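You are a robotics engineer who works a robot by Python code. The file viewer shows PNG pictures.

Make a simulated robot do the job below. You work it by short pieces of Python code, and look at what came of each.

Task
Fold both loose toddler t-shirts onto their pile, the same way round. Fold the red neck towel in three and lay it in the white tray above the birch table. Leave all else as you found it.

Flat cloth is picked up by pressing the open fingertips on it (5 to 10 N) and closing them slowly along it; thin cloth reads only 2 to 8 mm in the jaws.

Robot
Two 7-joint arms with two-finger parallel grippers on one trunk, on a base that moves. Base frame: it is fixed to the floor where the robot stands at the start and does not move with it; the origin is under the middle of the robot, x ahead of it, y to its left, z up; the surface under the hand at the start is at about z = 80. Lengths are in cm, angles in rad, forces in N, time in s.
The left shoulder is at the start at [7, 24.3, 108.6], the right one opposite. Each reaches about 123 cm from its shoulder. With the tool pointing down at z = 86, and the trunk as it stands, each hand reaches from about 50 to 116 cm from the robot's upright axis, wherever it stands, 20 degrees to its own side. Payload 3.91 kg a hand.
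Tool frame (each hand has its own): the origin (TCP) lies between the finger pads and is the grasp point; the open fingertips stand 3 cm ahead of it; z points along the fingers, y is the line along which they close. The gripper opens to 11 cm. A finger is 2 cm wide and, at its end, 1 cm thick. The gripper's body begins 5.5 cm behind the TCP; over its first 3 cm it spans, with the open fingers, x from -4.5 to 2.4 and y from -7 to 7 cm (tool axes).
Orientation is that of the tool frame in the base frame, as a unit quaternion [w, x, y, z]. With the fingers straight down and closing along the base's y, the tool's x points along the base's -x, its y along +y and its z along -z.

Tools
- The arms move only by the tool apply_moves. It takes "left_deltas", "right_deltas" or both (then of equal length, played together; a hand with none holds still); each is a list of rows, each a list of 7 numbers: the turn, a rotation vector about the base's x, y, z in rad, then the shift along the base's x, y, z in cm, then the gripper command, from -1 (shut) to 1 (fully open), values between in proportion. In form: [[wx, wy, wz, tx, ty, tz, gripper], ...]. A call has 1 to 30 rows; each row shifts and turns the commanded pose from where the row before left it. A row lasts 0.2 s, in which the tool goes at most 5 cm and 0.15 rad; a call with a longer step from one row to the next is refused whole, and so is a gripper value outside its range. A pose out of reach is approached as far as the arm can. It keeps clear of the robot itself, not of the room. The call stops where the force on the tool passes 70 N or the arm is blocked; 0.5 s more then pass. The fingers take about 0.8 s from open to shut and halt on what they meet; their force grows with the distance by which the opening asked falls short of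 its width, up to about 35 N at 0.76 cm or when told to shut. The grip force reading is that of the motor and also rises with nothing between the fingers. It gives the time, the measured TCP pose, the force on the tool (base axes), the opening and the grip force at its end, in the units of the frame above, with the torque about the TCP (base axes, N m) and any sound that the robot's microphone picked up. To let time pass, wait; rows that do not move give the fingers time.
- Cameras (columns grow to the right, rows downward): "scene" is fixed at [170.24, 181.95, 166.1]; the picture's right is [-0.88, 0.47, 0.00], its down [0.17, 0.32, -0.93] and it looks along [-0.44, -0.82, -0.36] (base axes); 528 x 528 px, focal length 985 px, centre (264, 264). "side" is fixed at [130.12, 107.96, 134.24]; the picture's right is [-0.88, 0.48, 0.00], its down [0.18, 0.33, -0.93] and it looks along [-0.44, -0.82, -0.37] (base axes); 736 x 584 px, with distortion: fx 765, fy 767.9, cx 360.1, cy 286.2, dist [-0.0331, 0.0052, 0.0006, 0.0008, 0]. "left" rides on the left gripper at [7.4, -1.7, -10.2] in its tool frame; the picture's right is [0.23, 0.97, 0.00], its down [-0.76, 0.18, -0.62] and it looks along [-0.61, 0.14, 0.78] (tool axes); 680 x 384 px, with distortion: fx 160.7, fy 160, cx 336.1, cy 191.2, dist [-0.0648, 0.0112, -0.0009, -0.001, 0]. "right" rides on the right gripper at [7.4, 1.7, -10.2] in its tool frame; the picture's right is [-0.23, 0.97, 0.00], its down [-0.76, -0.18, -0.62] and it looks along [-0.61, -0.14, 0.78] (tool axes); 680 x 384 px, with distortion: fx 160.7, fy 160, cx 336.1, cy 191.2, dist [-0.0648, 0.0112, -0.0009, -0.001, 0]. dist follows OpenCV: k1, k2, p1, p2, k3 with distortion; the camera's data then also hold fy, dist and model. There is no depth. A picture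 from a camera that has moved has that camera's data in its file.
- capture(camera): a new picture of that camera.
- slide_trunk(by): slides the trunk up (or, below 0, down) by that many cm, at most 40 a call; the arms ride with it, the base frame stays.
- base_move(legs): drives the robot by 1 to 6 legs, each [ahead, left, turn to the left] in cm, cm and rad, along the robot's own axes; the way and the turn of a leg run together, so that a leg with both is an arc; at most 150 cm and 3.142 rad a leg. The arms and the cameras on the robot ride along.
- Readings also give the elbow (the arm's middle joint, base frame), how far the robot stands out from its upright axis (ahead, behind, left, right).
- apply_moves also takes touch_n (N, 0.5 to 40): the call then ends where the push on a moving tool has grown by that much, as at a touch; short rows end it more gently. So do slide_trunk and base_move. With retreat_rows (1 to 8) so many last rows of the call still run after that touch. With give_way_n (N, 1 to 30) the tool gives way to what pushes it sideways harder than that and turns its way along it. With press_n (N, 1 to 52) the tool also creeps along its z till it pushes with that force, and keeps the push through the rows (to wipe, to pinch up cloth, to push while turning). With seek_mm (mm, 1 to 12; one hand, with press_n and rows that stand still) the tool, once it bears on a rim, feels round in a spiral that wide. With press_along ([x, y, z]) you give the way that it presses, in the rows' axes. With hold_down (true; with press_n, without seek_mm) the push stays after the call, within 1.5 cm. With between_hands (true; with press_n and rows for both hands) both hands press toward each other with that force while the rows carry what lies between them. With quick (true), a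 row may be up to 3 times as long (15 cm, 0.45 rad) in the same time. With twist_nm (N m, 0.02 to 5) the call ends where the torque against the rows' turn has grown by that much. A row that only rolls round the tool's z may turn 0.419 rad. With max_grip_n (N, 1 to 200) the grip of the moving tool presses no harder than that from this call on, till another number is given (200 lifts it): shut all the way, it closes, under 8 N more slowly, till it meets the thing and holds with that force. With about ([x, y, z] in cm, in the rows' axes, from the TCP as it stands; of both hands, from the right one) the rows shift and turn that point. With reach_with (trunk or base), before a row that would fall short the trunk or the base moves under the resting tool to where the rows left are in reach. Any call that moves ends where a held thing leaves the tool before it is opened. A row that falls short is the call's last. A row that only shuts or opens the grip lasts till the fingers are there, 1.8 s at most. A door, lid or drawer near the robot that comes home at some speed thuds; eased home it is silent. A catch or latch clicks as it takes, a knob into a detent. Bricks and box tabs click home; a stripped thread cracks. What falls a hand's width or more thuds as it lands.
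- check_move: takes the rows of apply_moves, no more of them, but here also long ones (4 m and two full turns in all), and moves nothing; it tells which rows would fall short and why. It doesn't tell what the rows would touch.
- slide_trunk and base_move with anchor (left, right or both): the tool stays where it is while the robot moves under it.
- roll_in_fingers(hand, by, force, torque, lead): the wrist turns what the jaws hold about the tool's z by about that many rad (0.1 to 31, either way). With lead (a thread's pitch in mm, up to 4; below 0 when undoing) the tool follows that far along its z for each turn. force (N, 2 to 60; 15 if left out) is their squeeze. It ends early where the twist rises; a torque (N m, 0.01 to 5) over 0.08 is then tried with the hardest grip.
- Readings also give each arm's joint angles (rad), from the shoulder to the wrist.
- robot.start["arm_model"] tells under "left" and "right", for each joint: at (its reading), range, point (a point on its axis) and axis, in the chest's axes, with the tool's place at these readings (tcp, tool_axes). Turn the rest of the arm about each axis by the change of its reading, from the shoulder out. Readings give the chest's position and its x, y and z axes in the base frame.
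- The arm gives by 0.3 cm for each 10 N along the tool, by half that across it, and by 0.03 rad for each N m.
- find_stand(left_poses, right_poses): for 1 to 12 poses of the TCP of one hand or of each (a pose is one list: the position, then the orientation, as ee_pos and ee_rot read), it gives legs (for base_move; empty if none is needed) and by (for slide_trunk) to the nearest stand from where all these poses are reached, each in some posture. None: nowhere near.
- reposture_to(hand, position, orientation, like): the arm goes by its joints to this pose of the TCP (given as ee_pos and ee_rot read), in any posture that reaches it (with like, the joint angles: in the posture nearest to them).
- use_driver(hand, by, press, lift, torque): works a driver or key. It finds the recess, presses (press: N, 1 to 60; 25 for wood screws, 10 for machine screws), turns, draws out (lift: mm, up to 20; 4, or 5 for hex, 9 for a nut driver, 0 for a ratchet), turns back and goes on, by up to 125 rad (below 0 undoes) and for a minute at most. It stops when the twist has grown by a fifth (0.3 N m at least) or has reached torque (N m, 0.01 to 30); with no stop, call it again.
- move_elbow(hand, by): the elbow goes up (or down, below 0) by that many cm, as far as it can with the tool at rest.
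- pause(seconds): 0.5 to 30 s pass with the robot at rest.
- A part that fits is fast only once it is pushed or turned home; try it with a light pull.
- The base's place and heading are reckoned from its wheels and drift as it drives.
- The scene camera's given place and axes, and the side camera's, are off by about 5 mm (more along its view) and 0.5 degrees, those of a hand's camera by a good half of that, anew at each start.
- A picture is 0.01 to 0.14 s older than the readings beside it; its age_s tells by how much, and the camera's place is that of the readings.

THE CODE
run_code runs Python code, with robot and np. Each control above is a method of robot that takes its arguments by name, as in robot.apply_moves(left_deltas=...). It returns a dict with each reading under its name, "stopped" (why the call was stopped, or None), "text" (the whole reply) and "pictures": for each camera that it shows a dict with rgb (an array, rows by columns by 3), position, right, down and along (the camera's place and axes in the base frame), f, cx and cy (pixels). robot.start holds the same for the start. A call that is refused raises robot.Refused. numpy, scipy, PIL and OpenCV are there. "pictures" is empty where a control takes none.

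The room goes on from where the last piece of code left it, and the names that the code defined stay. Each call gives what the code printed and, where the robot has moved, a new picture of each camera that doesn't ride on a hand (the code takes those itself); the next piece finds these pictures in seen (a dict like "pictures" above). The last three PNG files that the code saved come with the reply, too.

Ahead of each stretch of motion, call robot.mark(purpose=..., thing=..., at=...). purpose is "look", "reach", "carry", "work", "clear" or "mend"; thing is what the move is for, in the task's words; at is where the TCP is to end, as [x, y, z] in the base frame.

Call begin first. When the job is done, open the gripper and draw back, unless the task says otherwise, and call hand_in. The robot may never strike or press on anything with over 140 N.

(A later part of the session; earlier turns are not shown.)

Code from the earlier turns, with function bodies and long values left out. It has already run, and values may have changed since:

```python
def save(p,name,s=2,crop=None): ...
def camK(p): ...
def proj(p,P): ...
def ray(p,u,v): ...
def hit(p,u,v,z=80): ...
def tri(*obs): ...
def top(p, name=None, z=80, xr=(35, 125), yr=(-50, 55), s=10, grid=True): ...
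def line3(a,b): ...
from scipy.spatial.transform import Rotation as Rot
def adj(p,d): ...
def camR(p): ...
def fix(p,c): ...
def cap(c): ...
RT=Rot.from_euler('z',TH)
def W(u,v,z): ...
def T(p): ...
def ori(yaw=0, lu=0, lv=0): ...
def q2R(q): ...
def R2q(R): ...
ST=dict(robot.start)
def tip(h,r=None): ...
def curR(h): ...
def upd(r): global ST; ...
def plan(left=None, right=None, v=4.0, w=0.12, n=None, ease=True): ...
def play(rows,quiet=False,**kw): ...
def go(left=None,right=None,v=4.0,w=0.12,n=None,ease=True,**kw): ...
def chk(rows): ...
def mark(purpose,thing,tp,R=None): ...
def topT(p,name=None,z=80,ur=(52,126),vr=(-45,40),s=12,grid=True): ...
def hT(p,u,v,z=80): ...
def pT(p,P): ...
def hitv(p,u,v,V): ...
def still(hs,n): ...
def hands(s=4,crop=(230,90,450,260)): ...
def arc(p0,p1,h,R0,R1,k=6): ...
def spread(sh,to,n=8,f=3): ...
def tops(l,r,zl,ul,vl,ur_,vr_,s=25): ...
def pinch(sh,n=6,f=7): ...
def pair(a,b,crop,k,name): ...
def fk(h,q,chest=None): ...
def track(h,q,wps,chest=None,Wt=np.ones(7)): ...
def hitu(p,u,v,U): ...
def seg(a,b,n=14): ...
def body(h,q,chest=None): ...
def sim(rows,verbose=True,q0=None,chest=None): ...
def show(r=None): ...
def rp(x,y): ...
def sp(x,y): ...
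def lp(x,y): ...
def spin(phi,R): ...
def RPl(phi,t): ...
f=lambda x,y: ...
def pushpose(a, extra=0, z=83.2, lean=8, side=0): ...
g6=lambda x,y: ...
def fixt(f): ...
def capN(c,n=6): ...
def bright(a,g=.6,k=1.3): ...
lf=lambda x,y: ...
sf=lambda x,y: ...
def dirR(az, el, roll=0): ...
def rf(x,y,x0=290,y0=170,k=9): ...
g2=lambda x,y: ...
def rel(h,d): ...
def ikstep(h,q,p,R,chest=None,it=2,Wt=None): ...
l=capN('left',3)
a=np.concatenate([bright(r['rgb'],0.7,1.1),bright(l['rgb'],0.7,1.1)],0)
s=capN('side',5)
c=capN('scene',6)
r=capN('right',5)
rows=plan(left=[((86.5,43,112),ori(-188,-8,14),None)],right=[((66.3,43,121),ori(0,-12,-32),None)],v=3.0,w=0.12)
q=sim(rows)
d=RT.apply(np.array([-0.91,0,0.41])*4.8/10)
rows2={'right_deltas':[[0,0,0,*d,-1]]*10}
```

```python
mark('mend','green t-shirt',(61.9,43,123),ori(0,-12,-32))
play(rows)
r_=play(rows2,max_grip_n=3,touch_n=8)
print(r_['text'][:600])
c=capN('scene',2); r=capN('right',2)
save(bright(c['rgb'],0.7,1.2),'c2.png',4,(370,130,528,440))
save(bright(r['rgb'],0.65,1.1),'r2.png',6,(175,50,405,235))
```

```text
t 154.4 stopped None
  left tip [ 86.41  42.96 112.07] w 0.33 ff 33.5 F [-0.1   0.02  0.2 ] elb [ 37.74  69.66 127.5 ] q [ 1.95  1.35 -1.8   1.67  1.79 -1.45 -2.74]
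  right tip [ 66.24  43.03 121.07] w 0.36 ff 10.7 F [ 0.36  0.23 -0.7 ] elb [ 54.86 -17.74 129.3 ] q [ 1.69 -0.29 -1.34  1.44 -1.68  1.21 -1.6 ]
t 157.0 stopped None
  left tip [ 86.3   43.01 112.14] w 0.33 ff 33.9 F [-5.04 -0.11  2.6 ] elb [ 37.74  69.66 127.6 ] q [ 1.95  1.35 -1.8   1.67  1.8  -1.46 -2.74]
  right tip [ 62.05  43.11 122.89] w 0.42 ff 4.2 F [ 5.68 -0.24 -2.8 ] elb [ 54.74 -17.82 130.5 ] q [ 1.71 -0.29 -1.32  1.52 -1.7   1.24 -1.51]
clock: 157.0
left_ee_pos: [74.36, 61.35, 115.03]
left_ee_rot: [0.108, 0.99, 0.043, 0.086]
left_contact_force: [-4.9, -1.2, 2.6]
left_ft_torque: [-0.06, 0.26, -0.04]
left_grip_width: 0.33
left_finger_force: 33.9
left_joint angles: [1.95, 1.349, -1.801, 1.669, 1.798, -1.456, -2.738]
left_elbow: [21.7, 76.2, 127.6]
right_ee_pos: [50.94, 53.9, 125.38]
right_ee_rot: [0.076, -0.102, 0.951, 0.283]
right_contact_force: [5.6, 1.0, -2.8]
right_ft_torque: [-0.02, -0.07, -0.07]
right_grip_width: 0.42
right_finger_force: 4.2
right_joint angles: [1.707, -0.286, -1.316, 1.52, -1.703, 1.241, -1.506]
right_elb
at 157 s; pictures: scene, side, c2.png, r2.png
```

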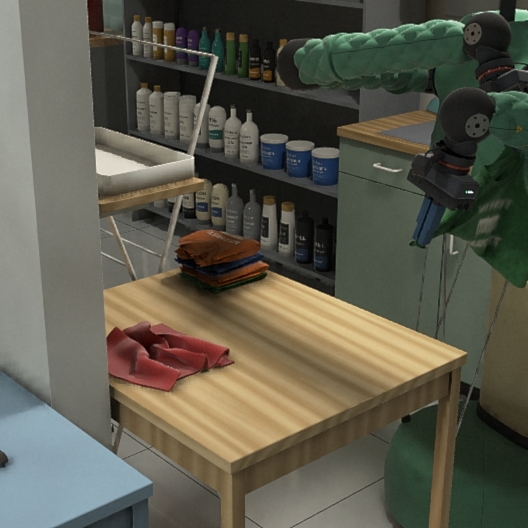

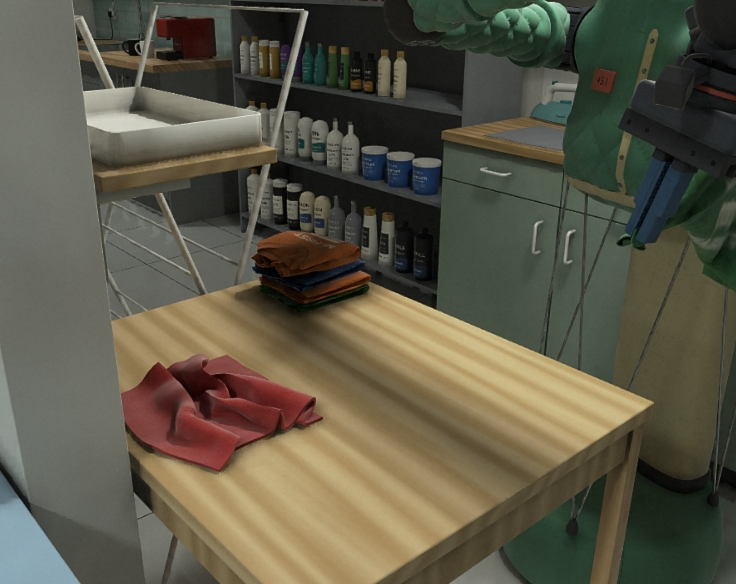

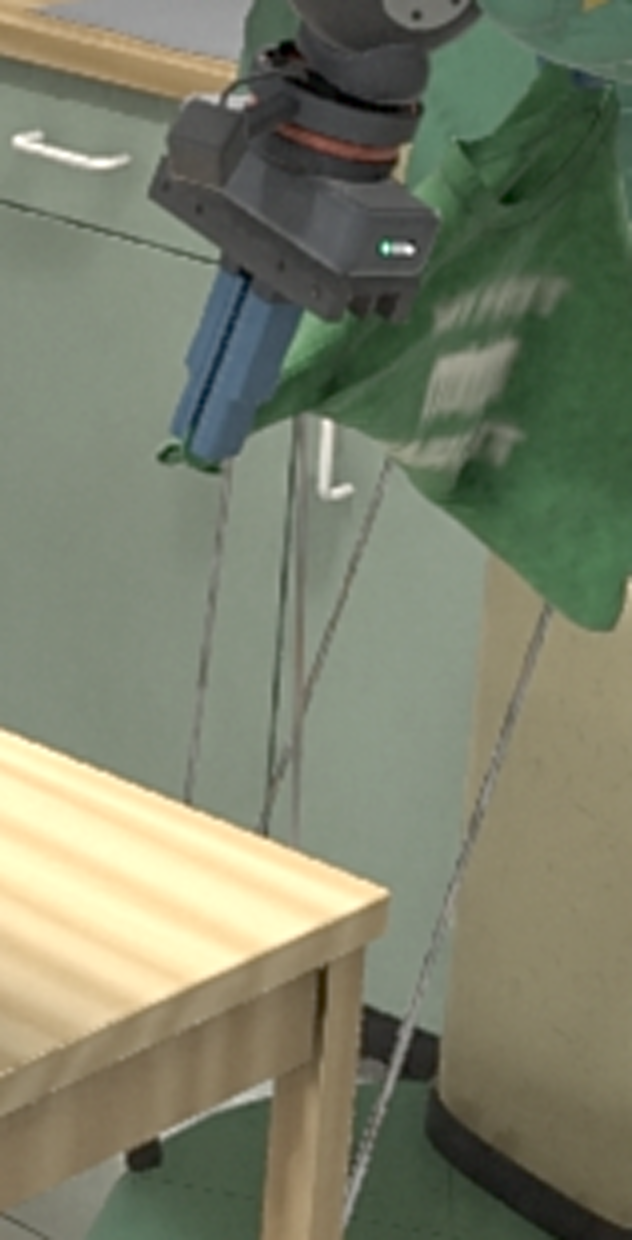

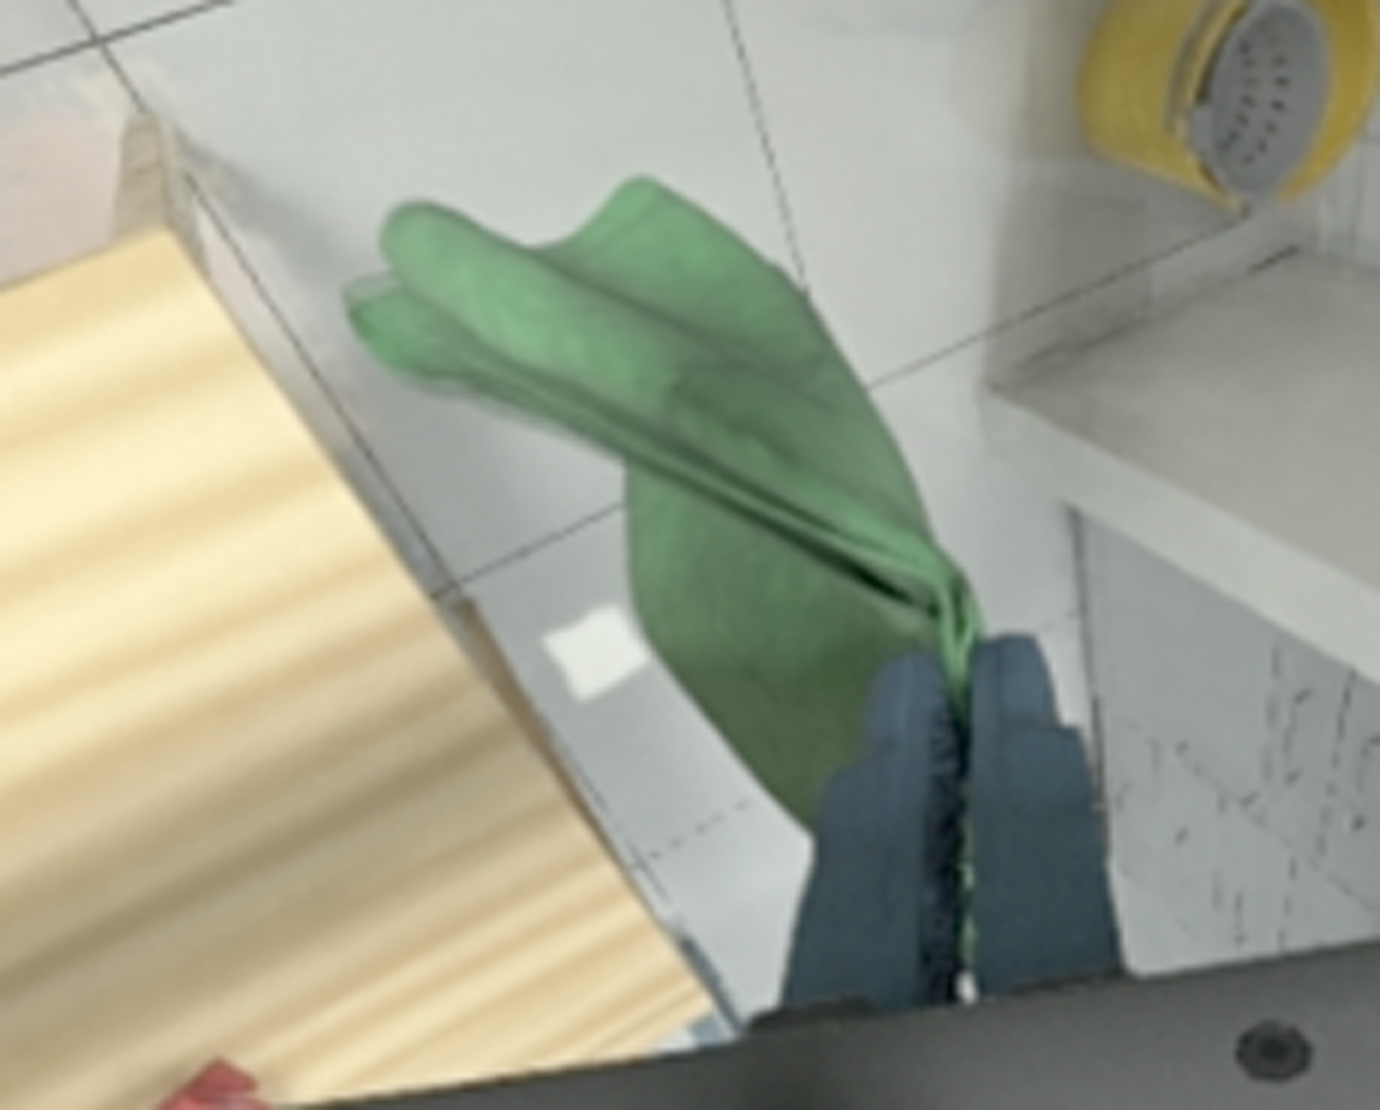

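```python
c=capN('scene',8); r=capN('right',8)
save(bright(c['rgb'],0.6,1.3),'c2.png',12,(420,130,528,260))
save(bright(r['rgb'],0.55,1.2),'r2.png',16,(290,125,375,225))
x=robot.capture(camera='left'); print(x['text'][:400])
```

```text
taken
at 159 s; pictures: c2.png, r2.png
```

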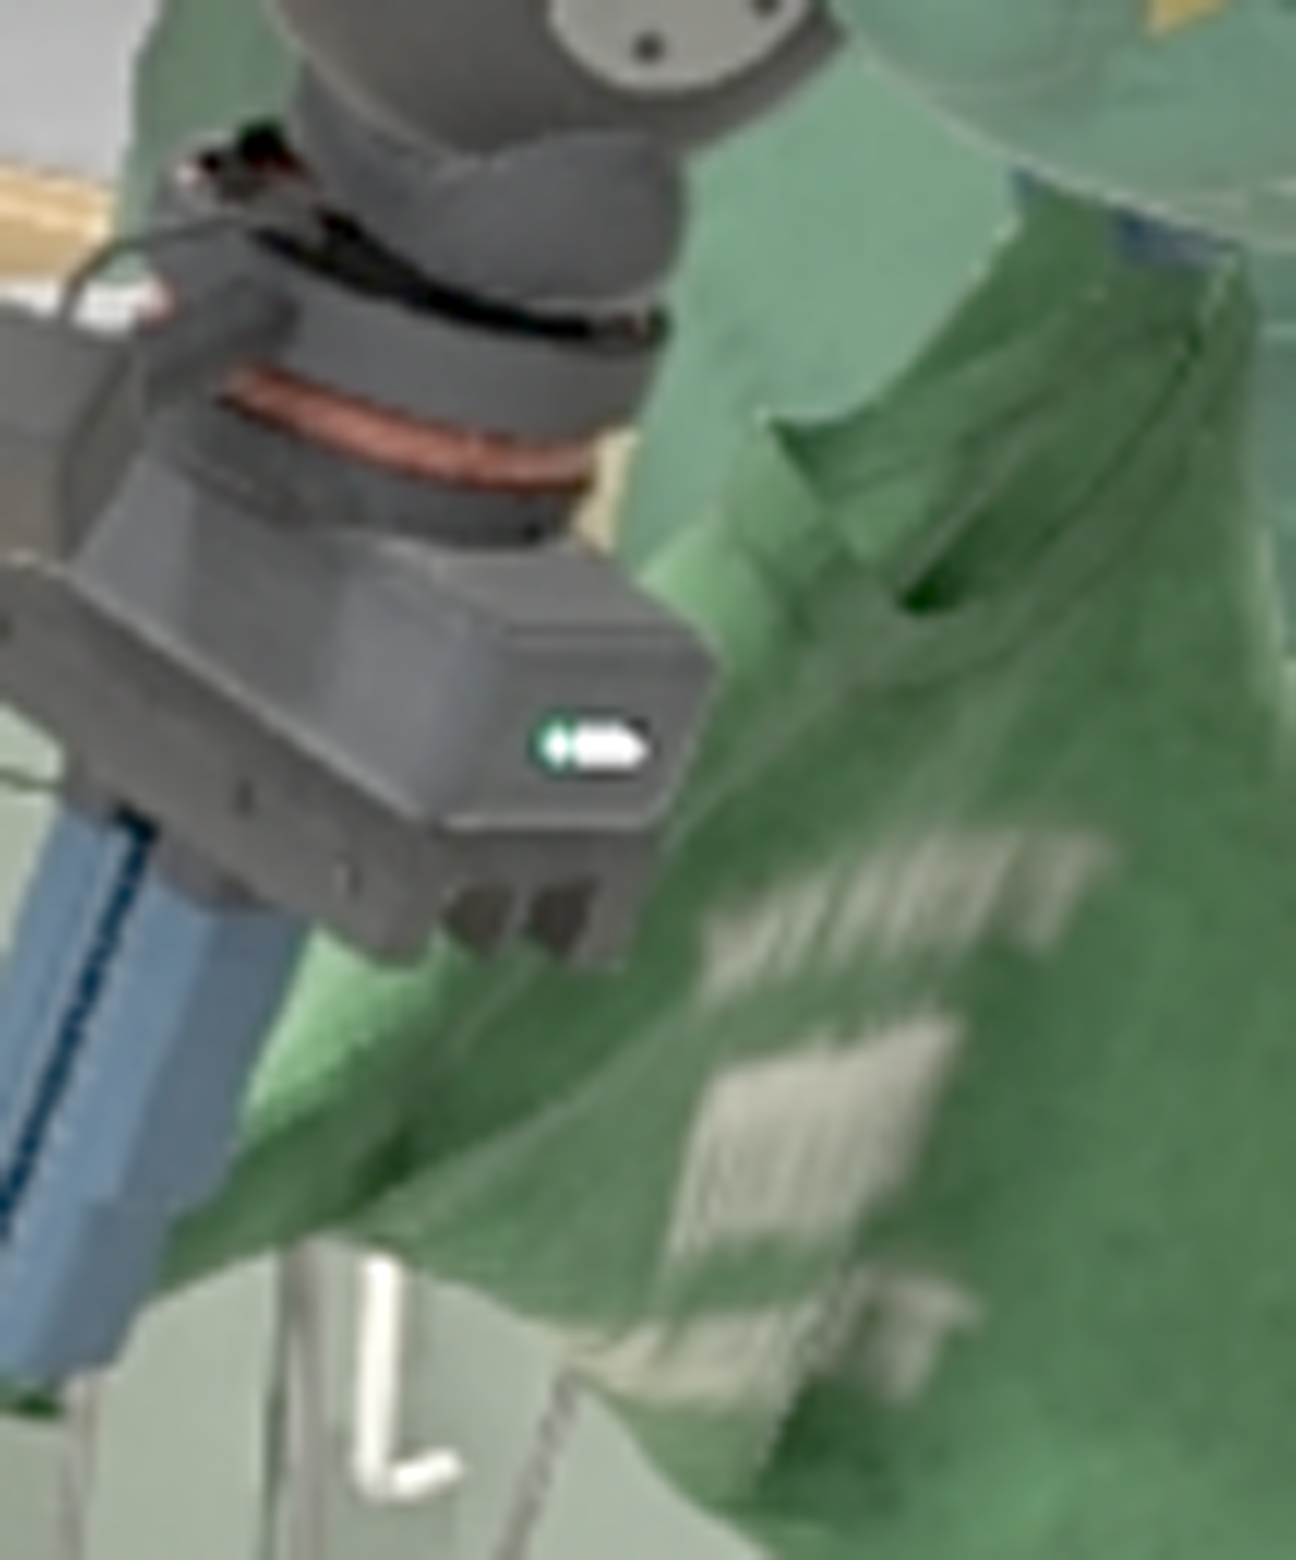

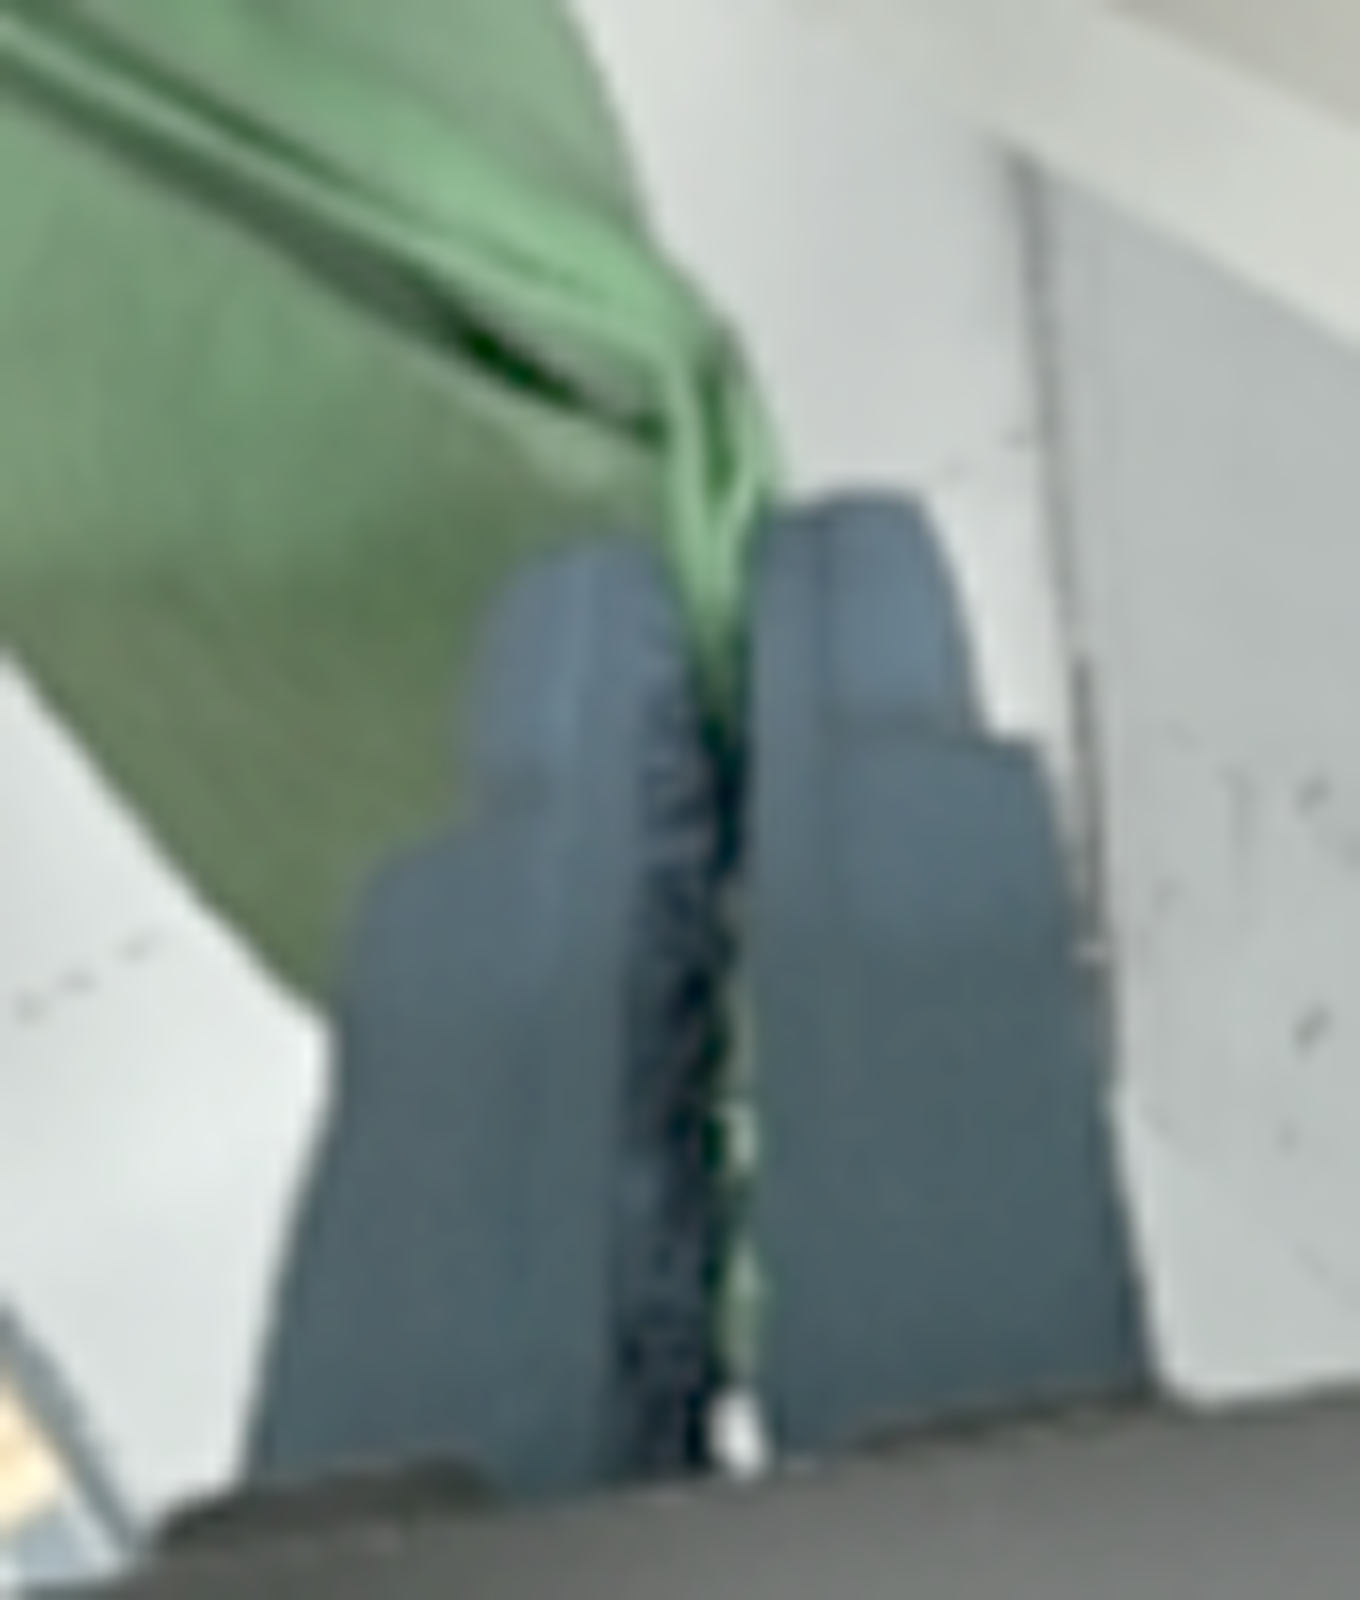

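```python
rows=plan(left=[((90,37,104),ori(-192,-10,12),None),((93,25,92),ori(-195,-12,10),None),((92,12,85),ori(-195,-12,6),None),((90.2,2,82.3),ori(-195,-12,4),None)],
          right=[((68,41,114),ori(-7,-10,-36),None),((70.5,27,101),ori(-15,-12,-42),None),((68.3,11,89.5),ori(-15,-13,-48),None),((65.3,-1.5,83),ori(-15,-14,-52),None)],v=3.2,w=0.12)
print(chk(rows)); q=sim(rows)
L=np.cumsum(np.array(rows['left_deltas'])[:,3:6],0)+ST['left_ee_pos'];Rr=np.cumsum(np.array(rows['right_deltas'])[:,3:6],0)+ST['right_ee_pos']
def tips(rows):
    o={}
    for k,rr in rows.items():
        h=k[:-7];p=np.array(ST[h+'_ee_pos']);R=curR(h);a=[]
        for x_ in rr:
            p=p+x_[3:6];R=Rot.from_rotvec(x_[:3])*R;a.append(T(p+R.apply([0,0,3])))
        o[h]=np.array(a)
    return o
t_=tips(rows);print(np.linalg.norm(t_['left']-t_['right'],axis=1))
```

```text
22 rows: every row is in reach
None
22 rows; tight: {'left joint': (0.26, 2, 7), 'right joint': (0.12, 0, 2), 'right rack': (6.05, 10, 'upper'), 'right pile': (2.45, 21, 'wrist'), 'right table': (3.12, 21, 'body'), 'arms': (4.03, 4, 'fore/body')}
    left elbow [ 62.04  44.53 122.67] [ 1.61  0.69 -1.97  1.63  1.38 -1.05 -2.17]
    right elbow [ 34.88 -61.86 101.63] [ 1.08  0.64 -1.51  1.97 -1.76  0.58 -1.91]
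[26.04 25.25 24.68 24.49 24.57 24.62 24.63 24.6  24.52 24.38 24.17 24.04 23.97 23.97 24.   24.08 24.17 24.3  24.49 24.72 25.01 25.15]
at 159 s; pictures: scene, side
```

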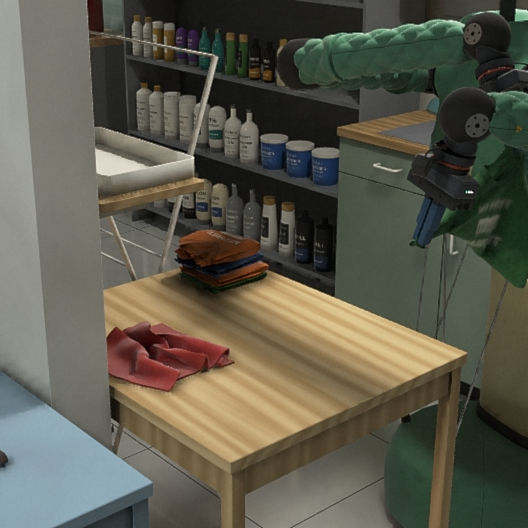

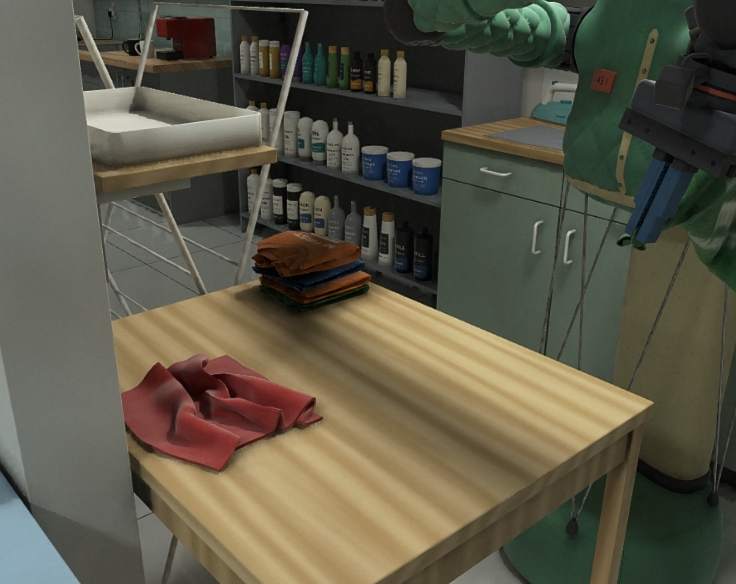

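```python
rows=plan(left=[((90,37.5,104),ori(-192,-10,12),None),((93,26.5,92),ori(-195,-12,10),None),((92,14,85),ori(-195,-12,6),None),((90.2,4,82.2),ori(-195,-12,4),None)],
          right=[((68,41,114),ori(-7,-10,-36),None),((70.2,28,100.5),ori(-15,-12,-42),None),((68,13,89.3),ori(-15,-13,-46),None),((65.4,0.5,82.6),ori(-15,-14,-48),None)],v=3.2,w=0.12)
q=sim(rows)
mark('mend','green t-shirt',(65.4,0.5,82.6),ori(-15,-14,-48))
play(rows,max_grip_n=200)
s=capN('side',3); r=capN('right',3); l=capN('left',3)
save(bright(s['rgb'],0.7,1.1),'s2.png',4,(300,250,680,480))
a=np.concatenate([bright(r['rgb'],0.7,1.1),bright(l['rgb'],0.7,1.1)],0)
save(a,'h.png',2)
```

```text
21 rows; tight: {'left joint': (0.25, 1, 7), 'right joint': (0.12, 0, 2), 'right rack': (6.4, 10, 'upper'), 'right pile': (4.33, 20, 'wrist'), 'right table': (3.45, 20, 'body'), 'arms': (4.35, 3, 'fore/body')}
    left elbow [ 61.33  46.09 122.66] [ 1.61  0.73 -1.97  1.64  1.38 -1.05 -2.19]
    right elbow [ 37.2  -60.12 102.41] [ 1.12  0.59 -1.55  1.97 -1.88  0.63 -1.78]
t 163.3 stopped None
  left tip [90.25  3.97 82.12] w 0.33 ff 33.5 F [-1.48 -0.18 -0.1 ] elb [ 60.97  45.64 123.4 ] q [ 1.62  0.73 -1.99  1.64  1.38 -1.02 -2.2 ]
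  right tip [65.17  0.52 82.83] w 0.3 ff 35.5 F [2.46 0.48 0.3 ] elb [ 37.01 -60.18 101.6 ] q [ 1.1   0.58 -1.53  1.97 -1.88  0.65 -1.79]
at 163 s; pictures: scene, side, s2.png, h.png
```

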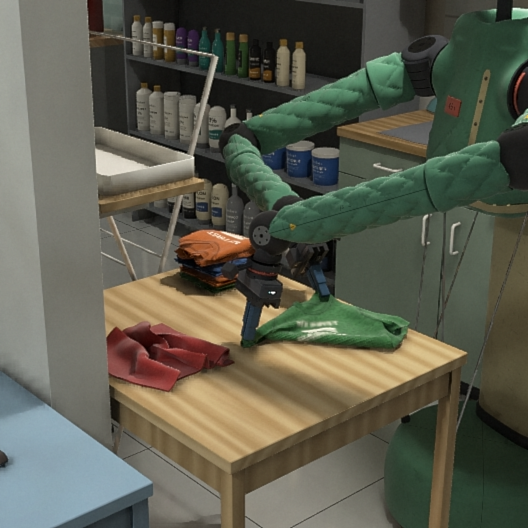

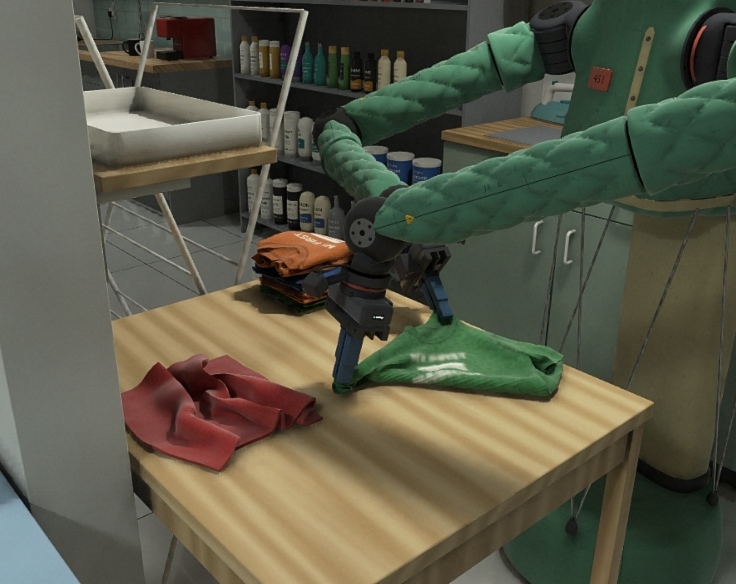

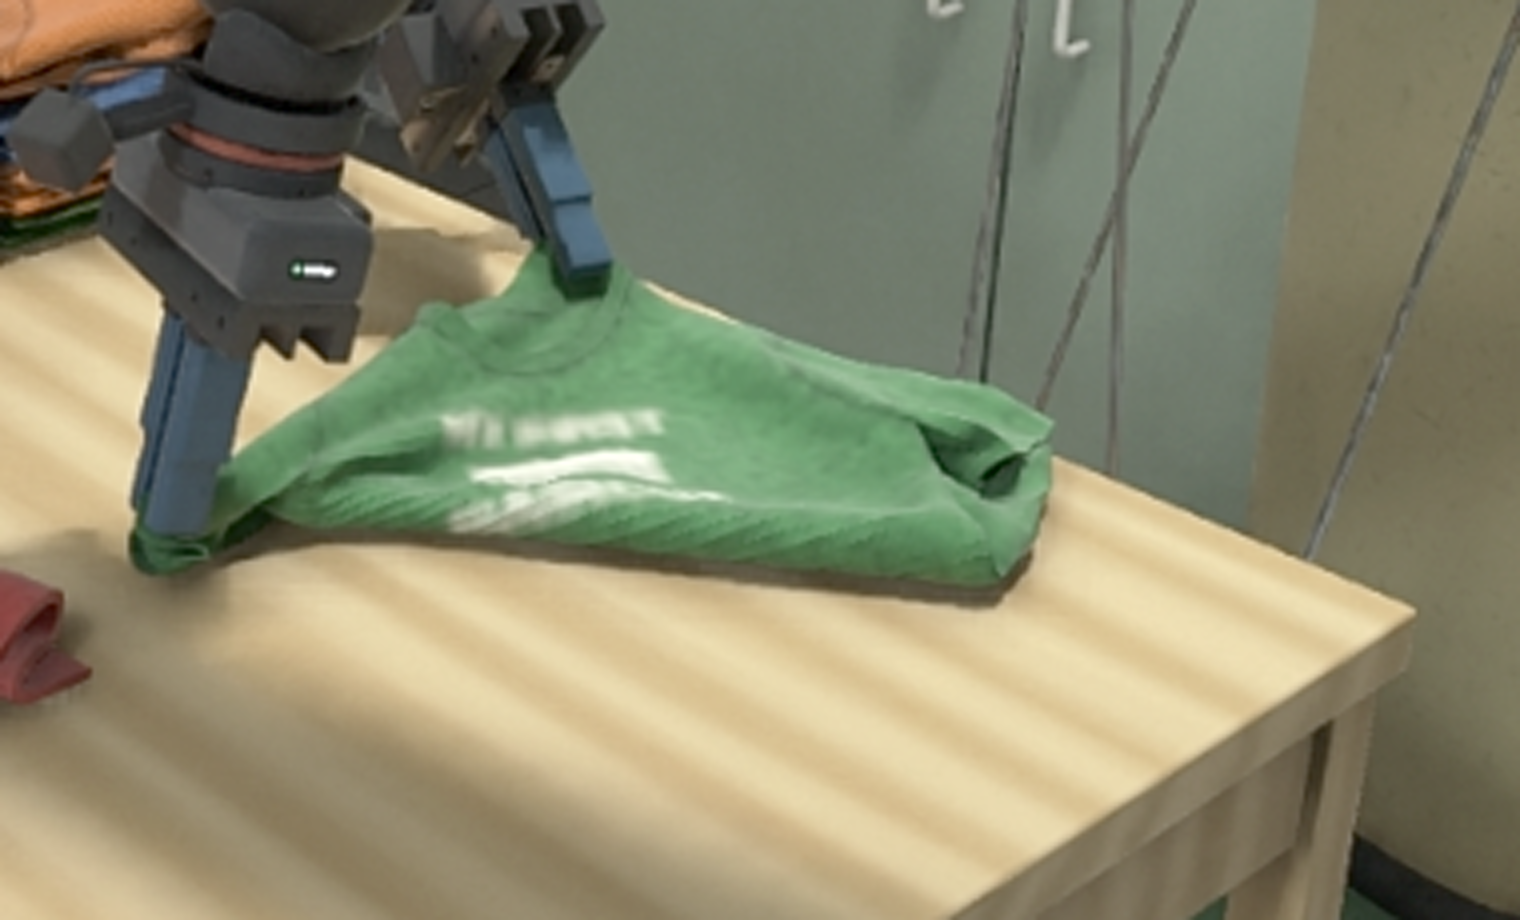

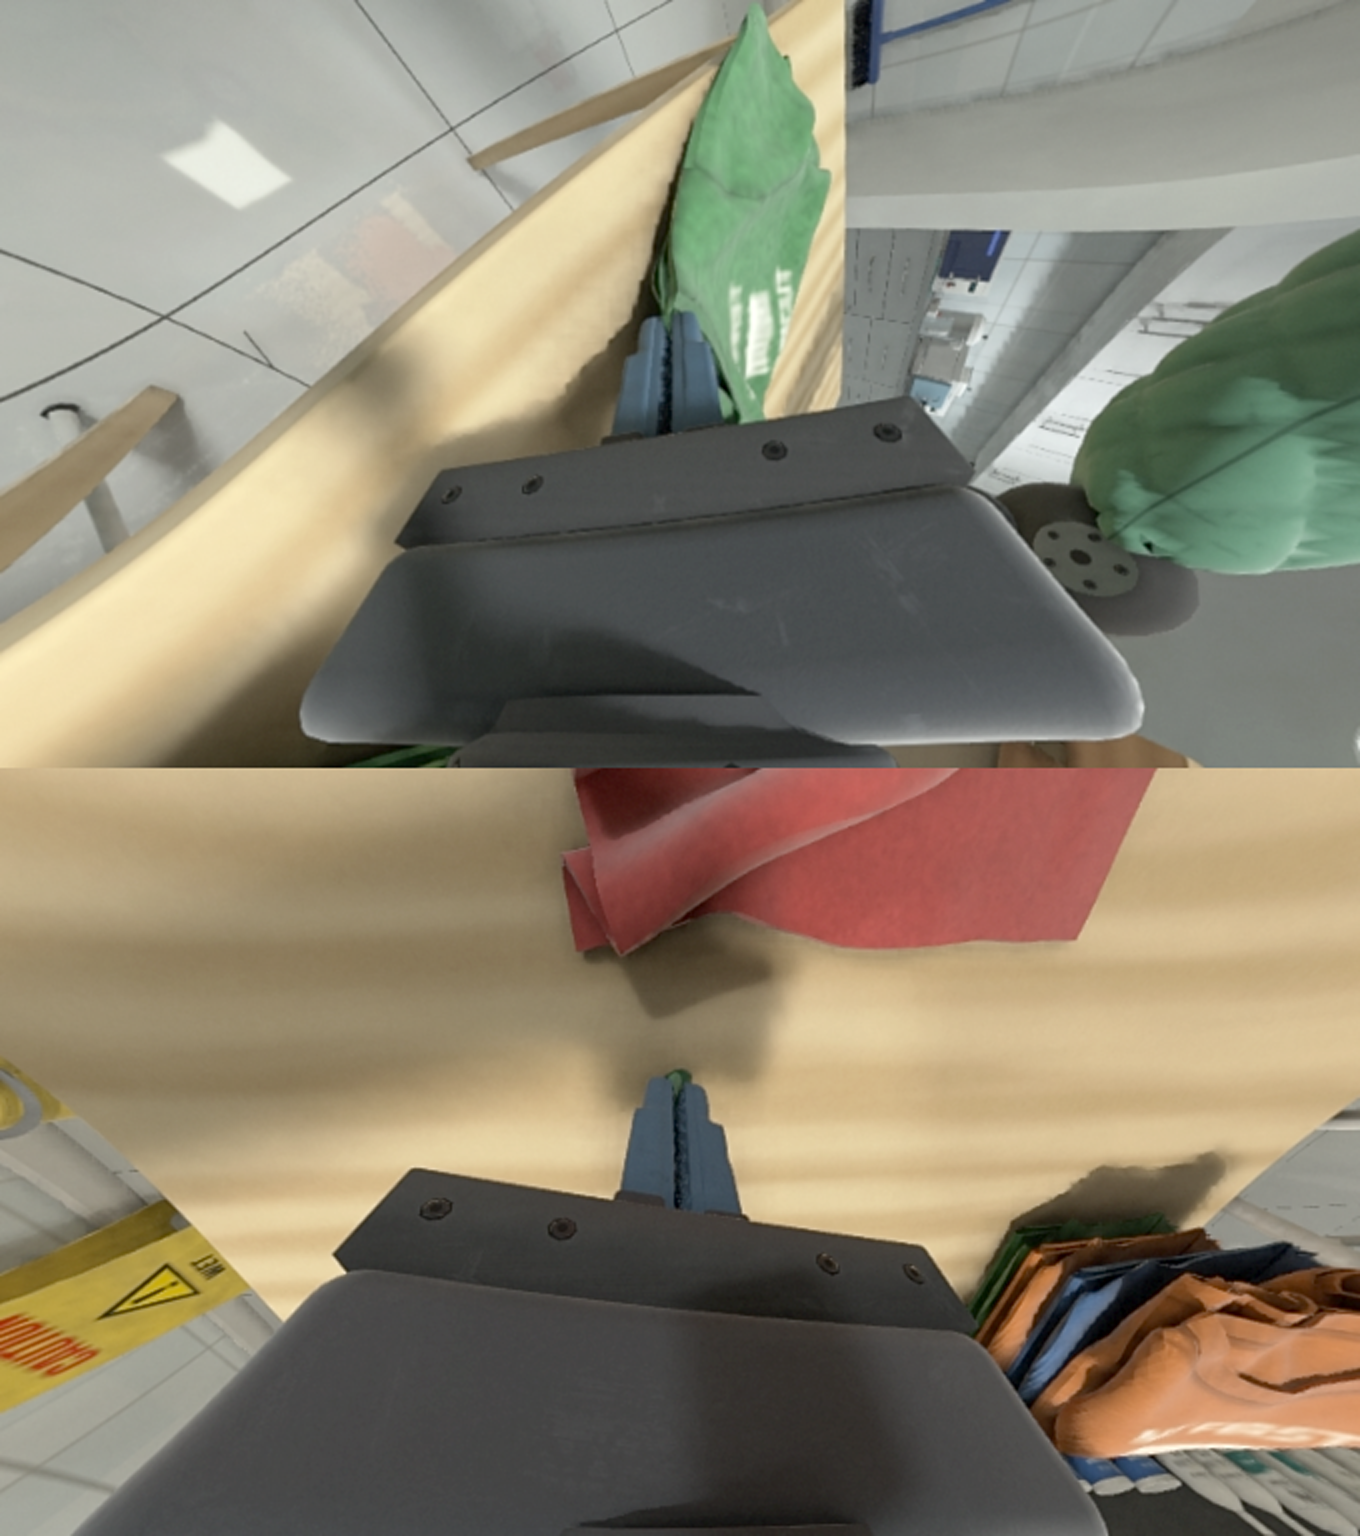

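```python
s=capN('side',8); r=capN('right',6)
save(bright(s['rgb'],0.7,1.1),'s2.png',8,(325,295,570,405))
topT(s,'t.png',z=81,ur=(54,100),vr=(-12,32),s=24)
save(bright(r['rgb'],0.65,1.1),'r2.png',7,(295,0,435,220))
```

```text
at 163 s; pictures: s2.png, t.png, r2.png
```

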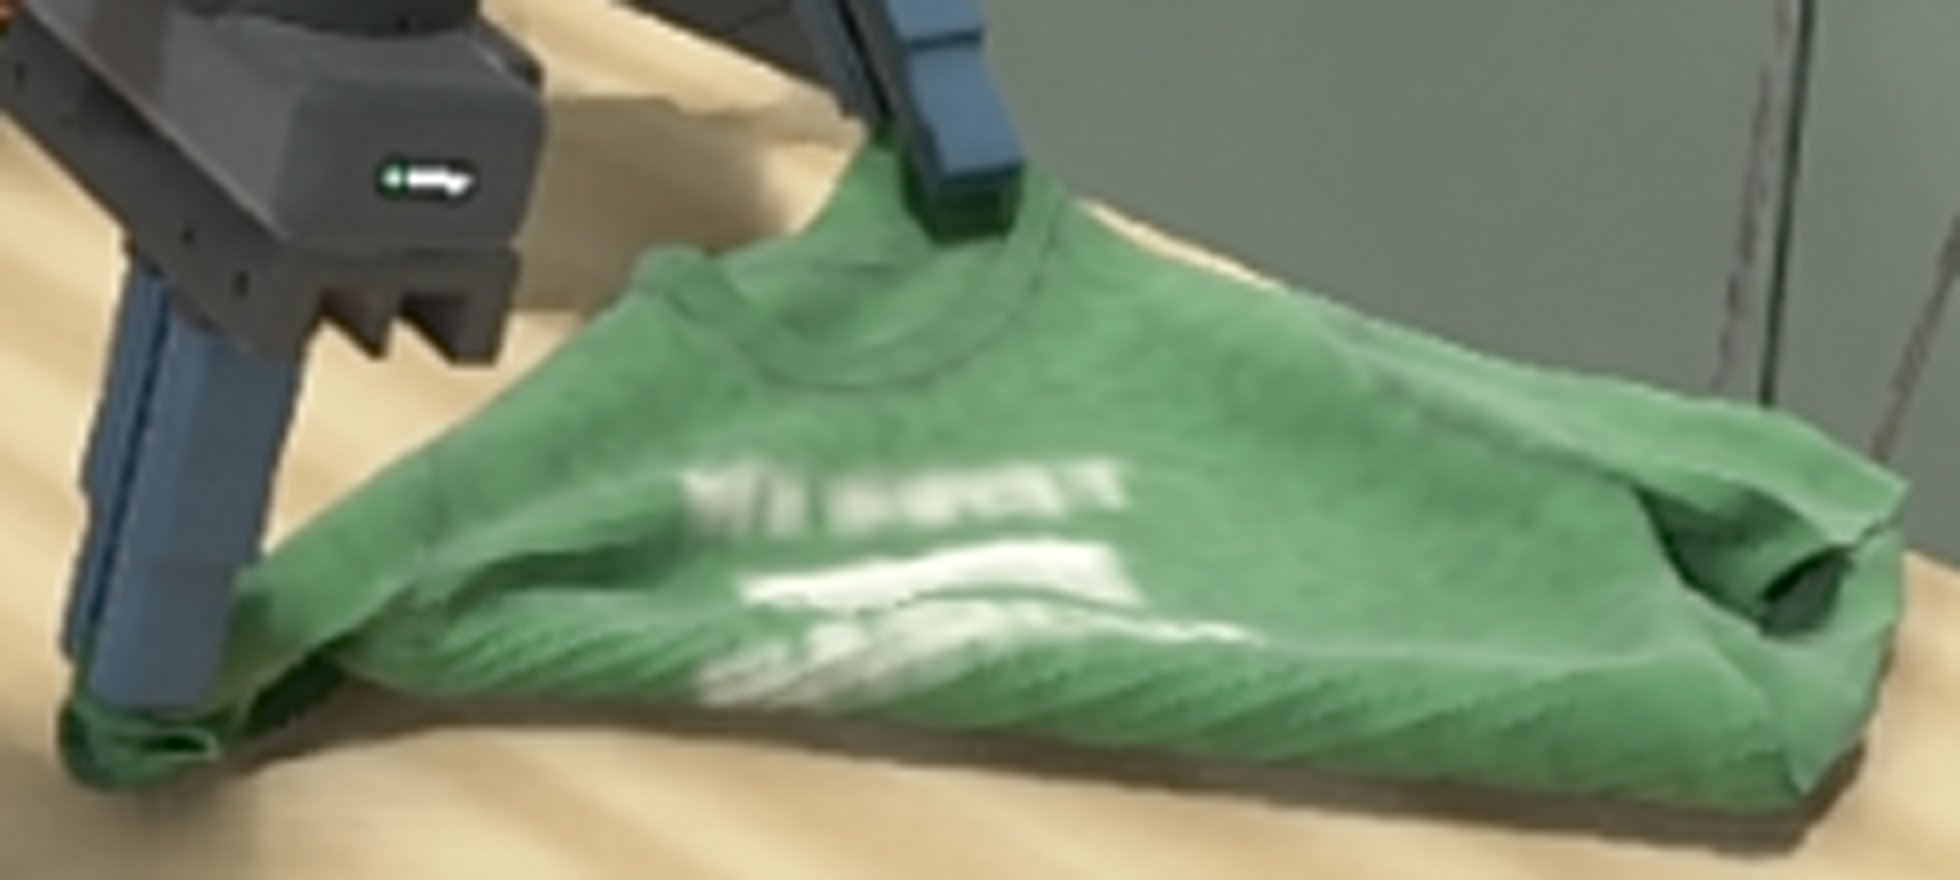

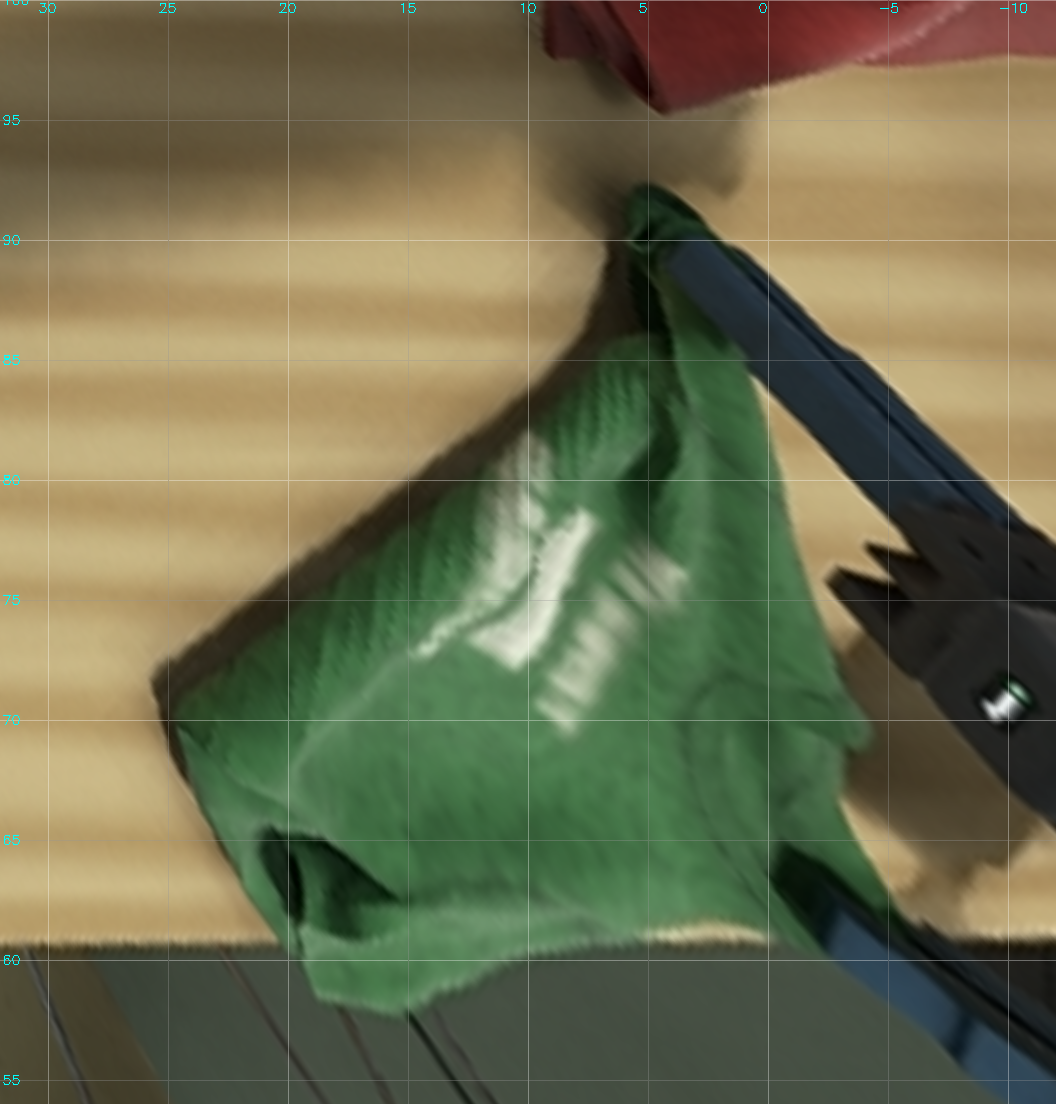

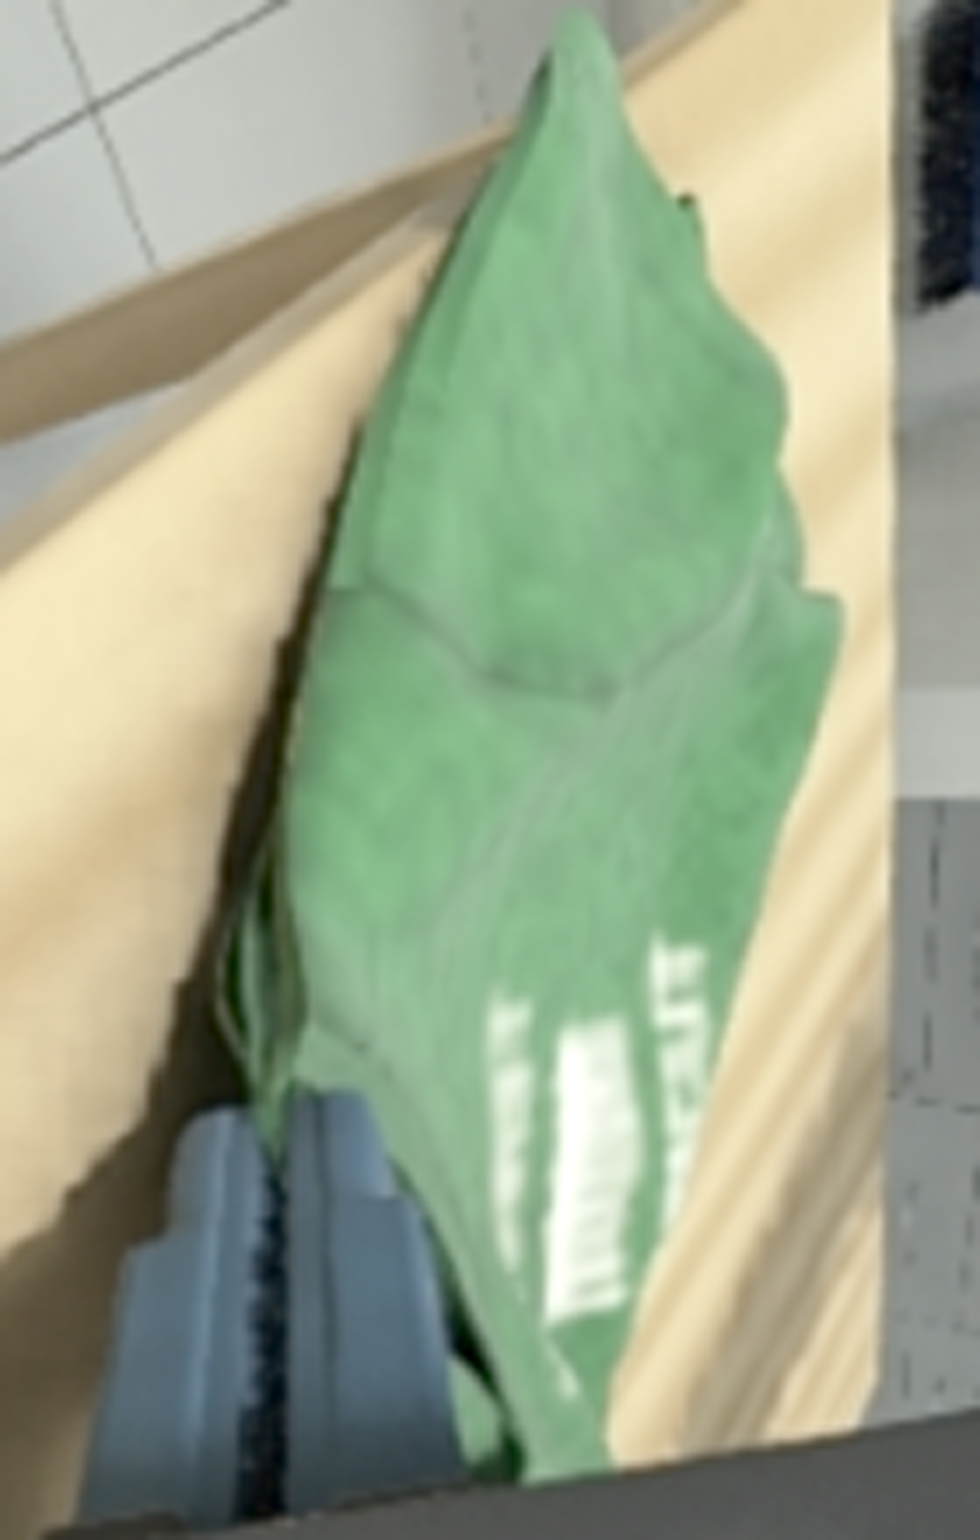

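```python
print('L shoulder',T(tri((s,486.3,332.5),(r,342.1,84))[0]),tri((s,486.3,332.5),(r,342.1,84))[1])
print('L cuff top',T(tri((s,546.3,346.3),(r,377,1.4))[0]),tri((s,546.3,346.3),(r,377,1.4))[1])
print('R shoulder',hT(s,379.4,351.9,82),hT(s,379.4,351.9,83),'R neck',hT(s,408.8,326.9,82),hT(s,408.8,326.9,83))
p1=tip('right')+[0,0,0.3]; p2=rel('right',(0,0,-4.2))+[0,0,0.4]
rows=plan(left=[(None,None,None),(None,None,None),((90.6,4.4,84),ori(-193,-6,10),None),((90.6,4.5,85.5),ori(-192,-2,14),None)],
          right=[(p1,None,2.2),(p2,None,2.6),((72,-5,86),ori(-8,-5,-49),3.2),((80.5,-4.5,85.3),ori(0,5,-50),3.6)],v=3.0,w=0.12)
print(chk(rows)); q=sim(rows)
```

```text
L shoulder [60.84  6.11 81.08] [0.4554509534034228, 0.45545095340341885]
L cuff top [57.16 15.11 80.95] [0.38720971652994274, 0.38720971652993963]
R shoulder [80.63  1.38 82.  ] [81.97  2.83 83.  ] R neck [71.02 -2.15 82.  ] [72.54 -0.63 83.  ]
9 rows: every row is in reach
None
9 rows; tight: {'right rack': (2.22, 8, 'fore'), 'right pile': (1.54, 7, 'body'), 'right table': (3.88, 0, 'body')}
    left elbow [ 60.1   47.84 122.53] [ 1.59  0.78 -1.89  1.56  1.7  -1.04 -2.4 ]
    right elbow [ 43.75 -53.97 103.84] [ 1.18  0.42 -1.41  1.45 -1.16  1.02 -2.61]
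at 163 s; pictures: scene, side
```

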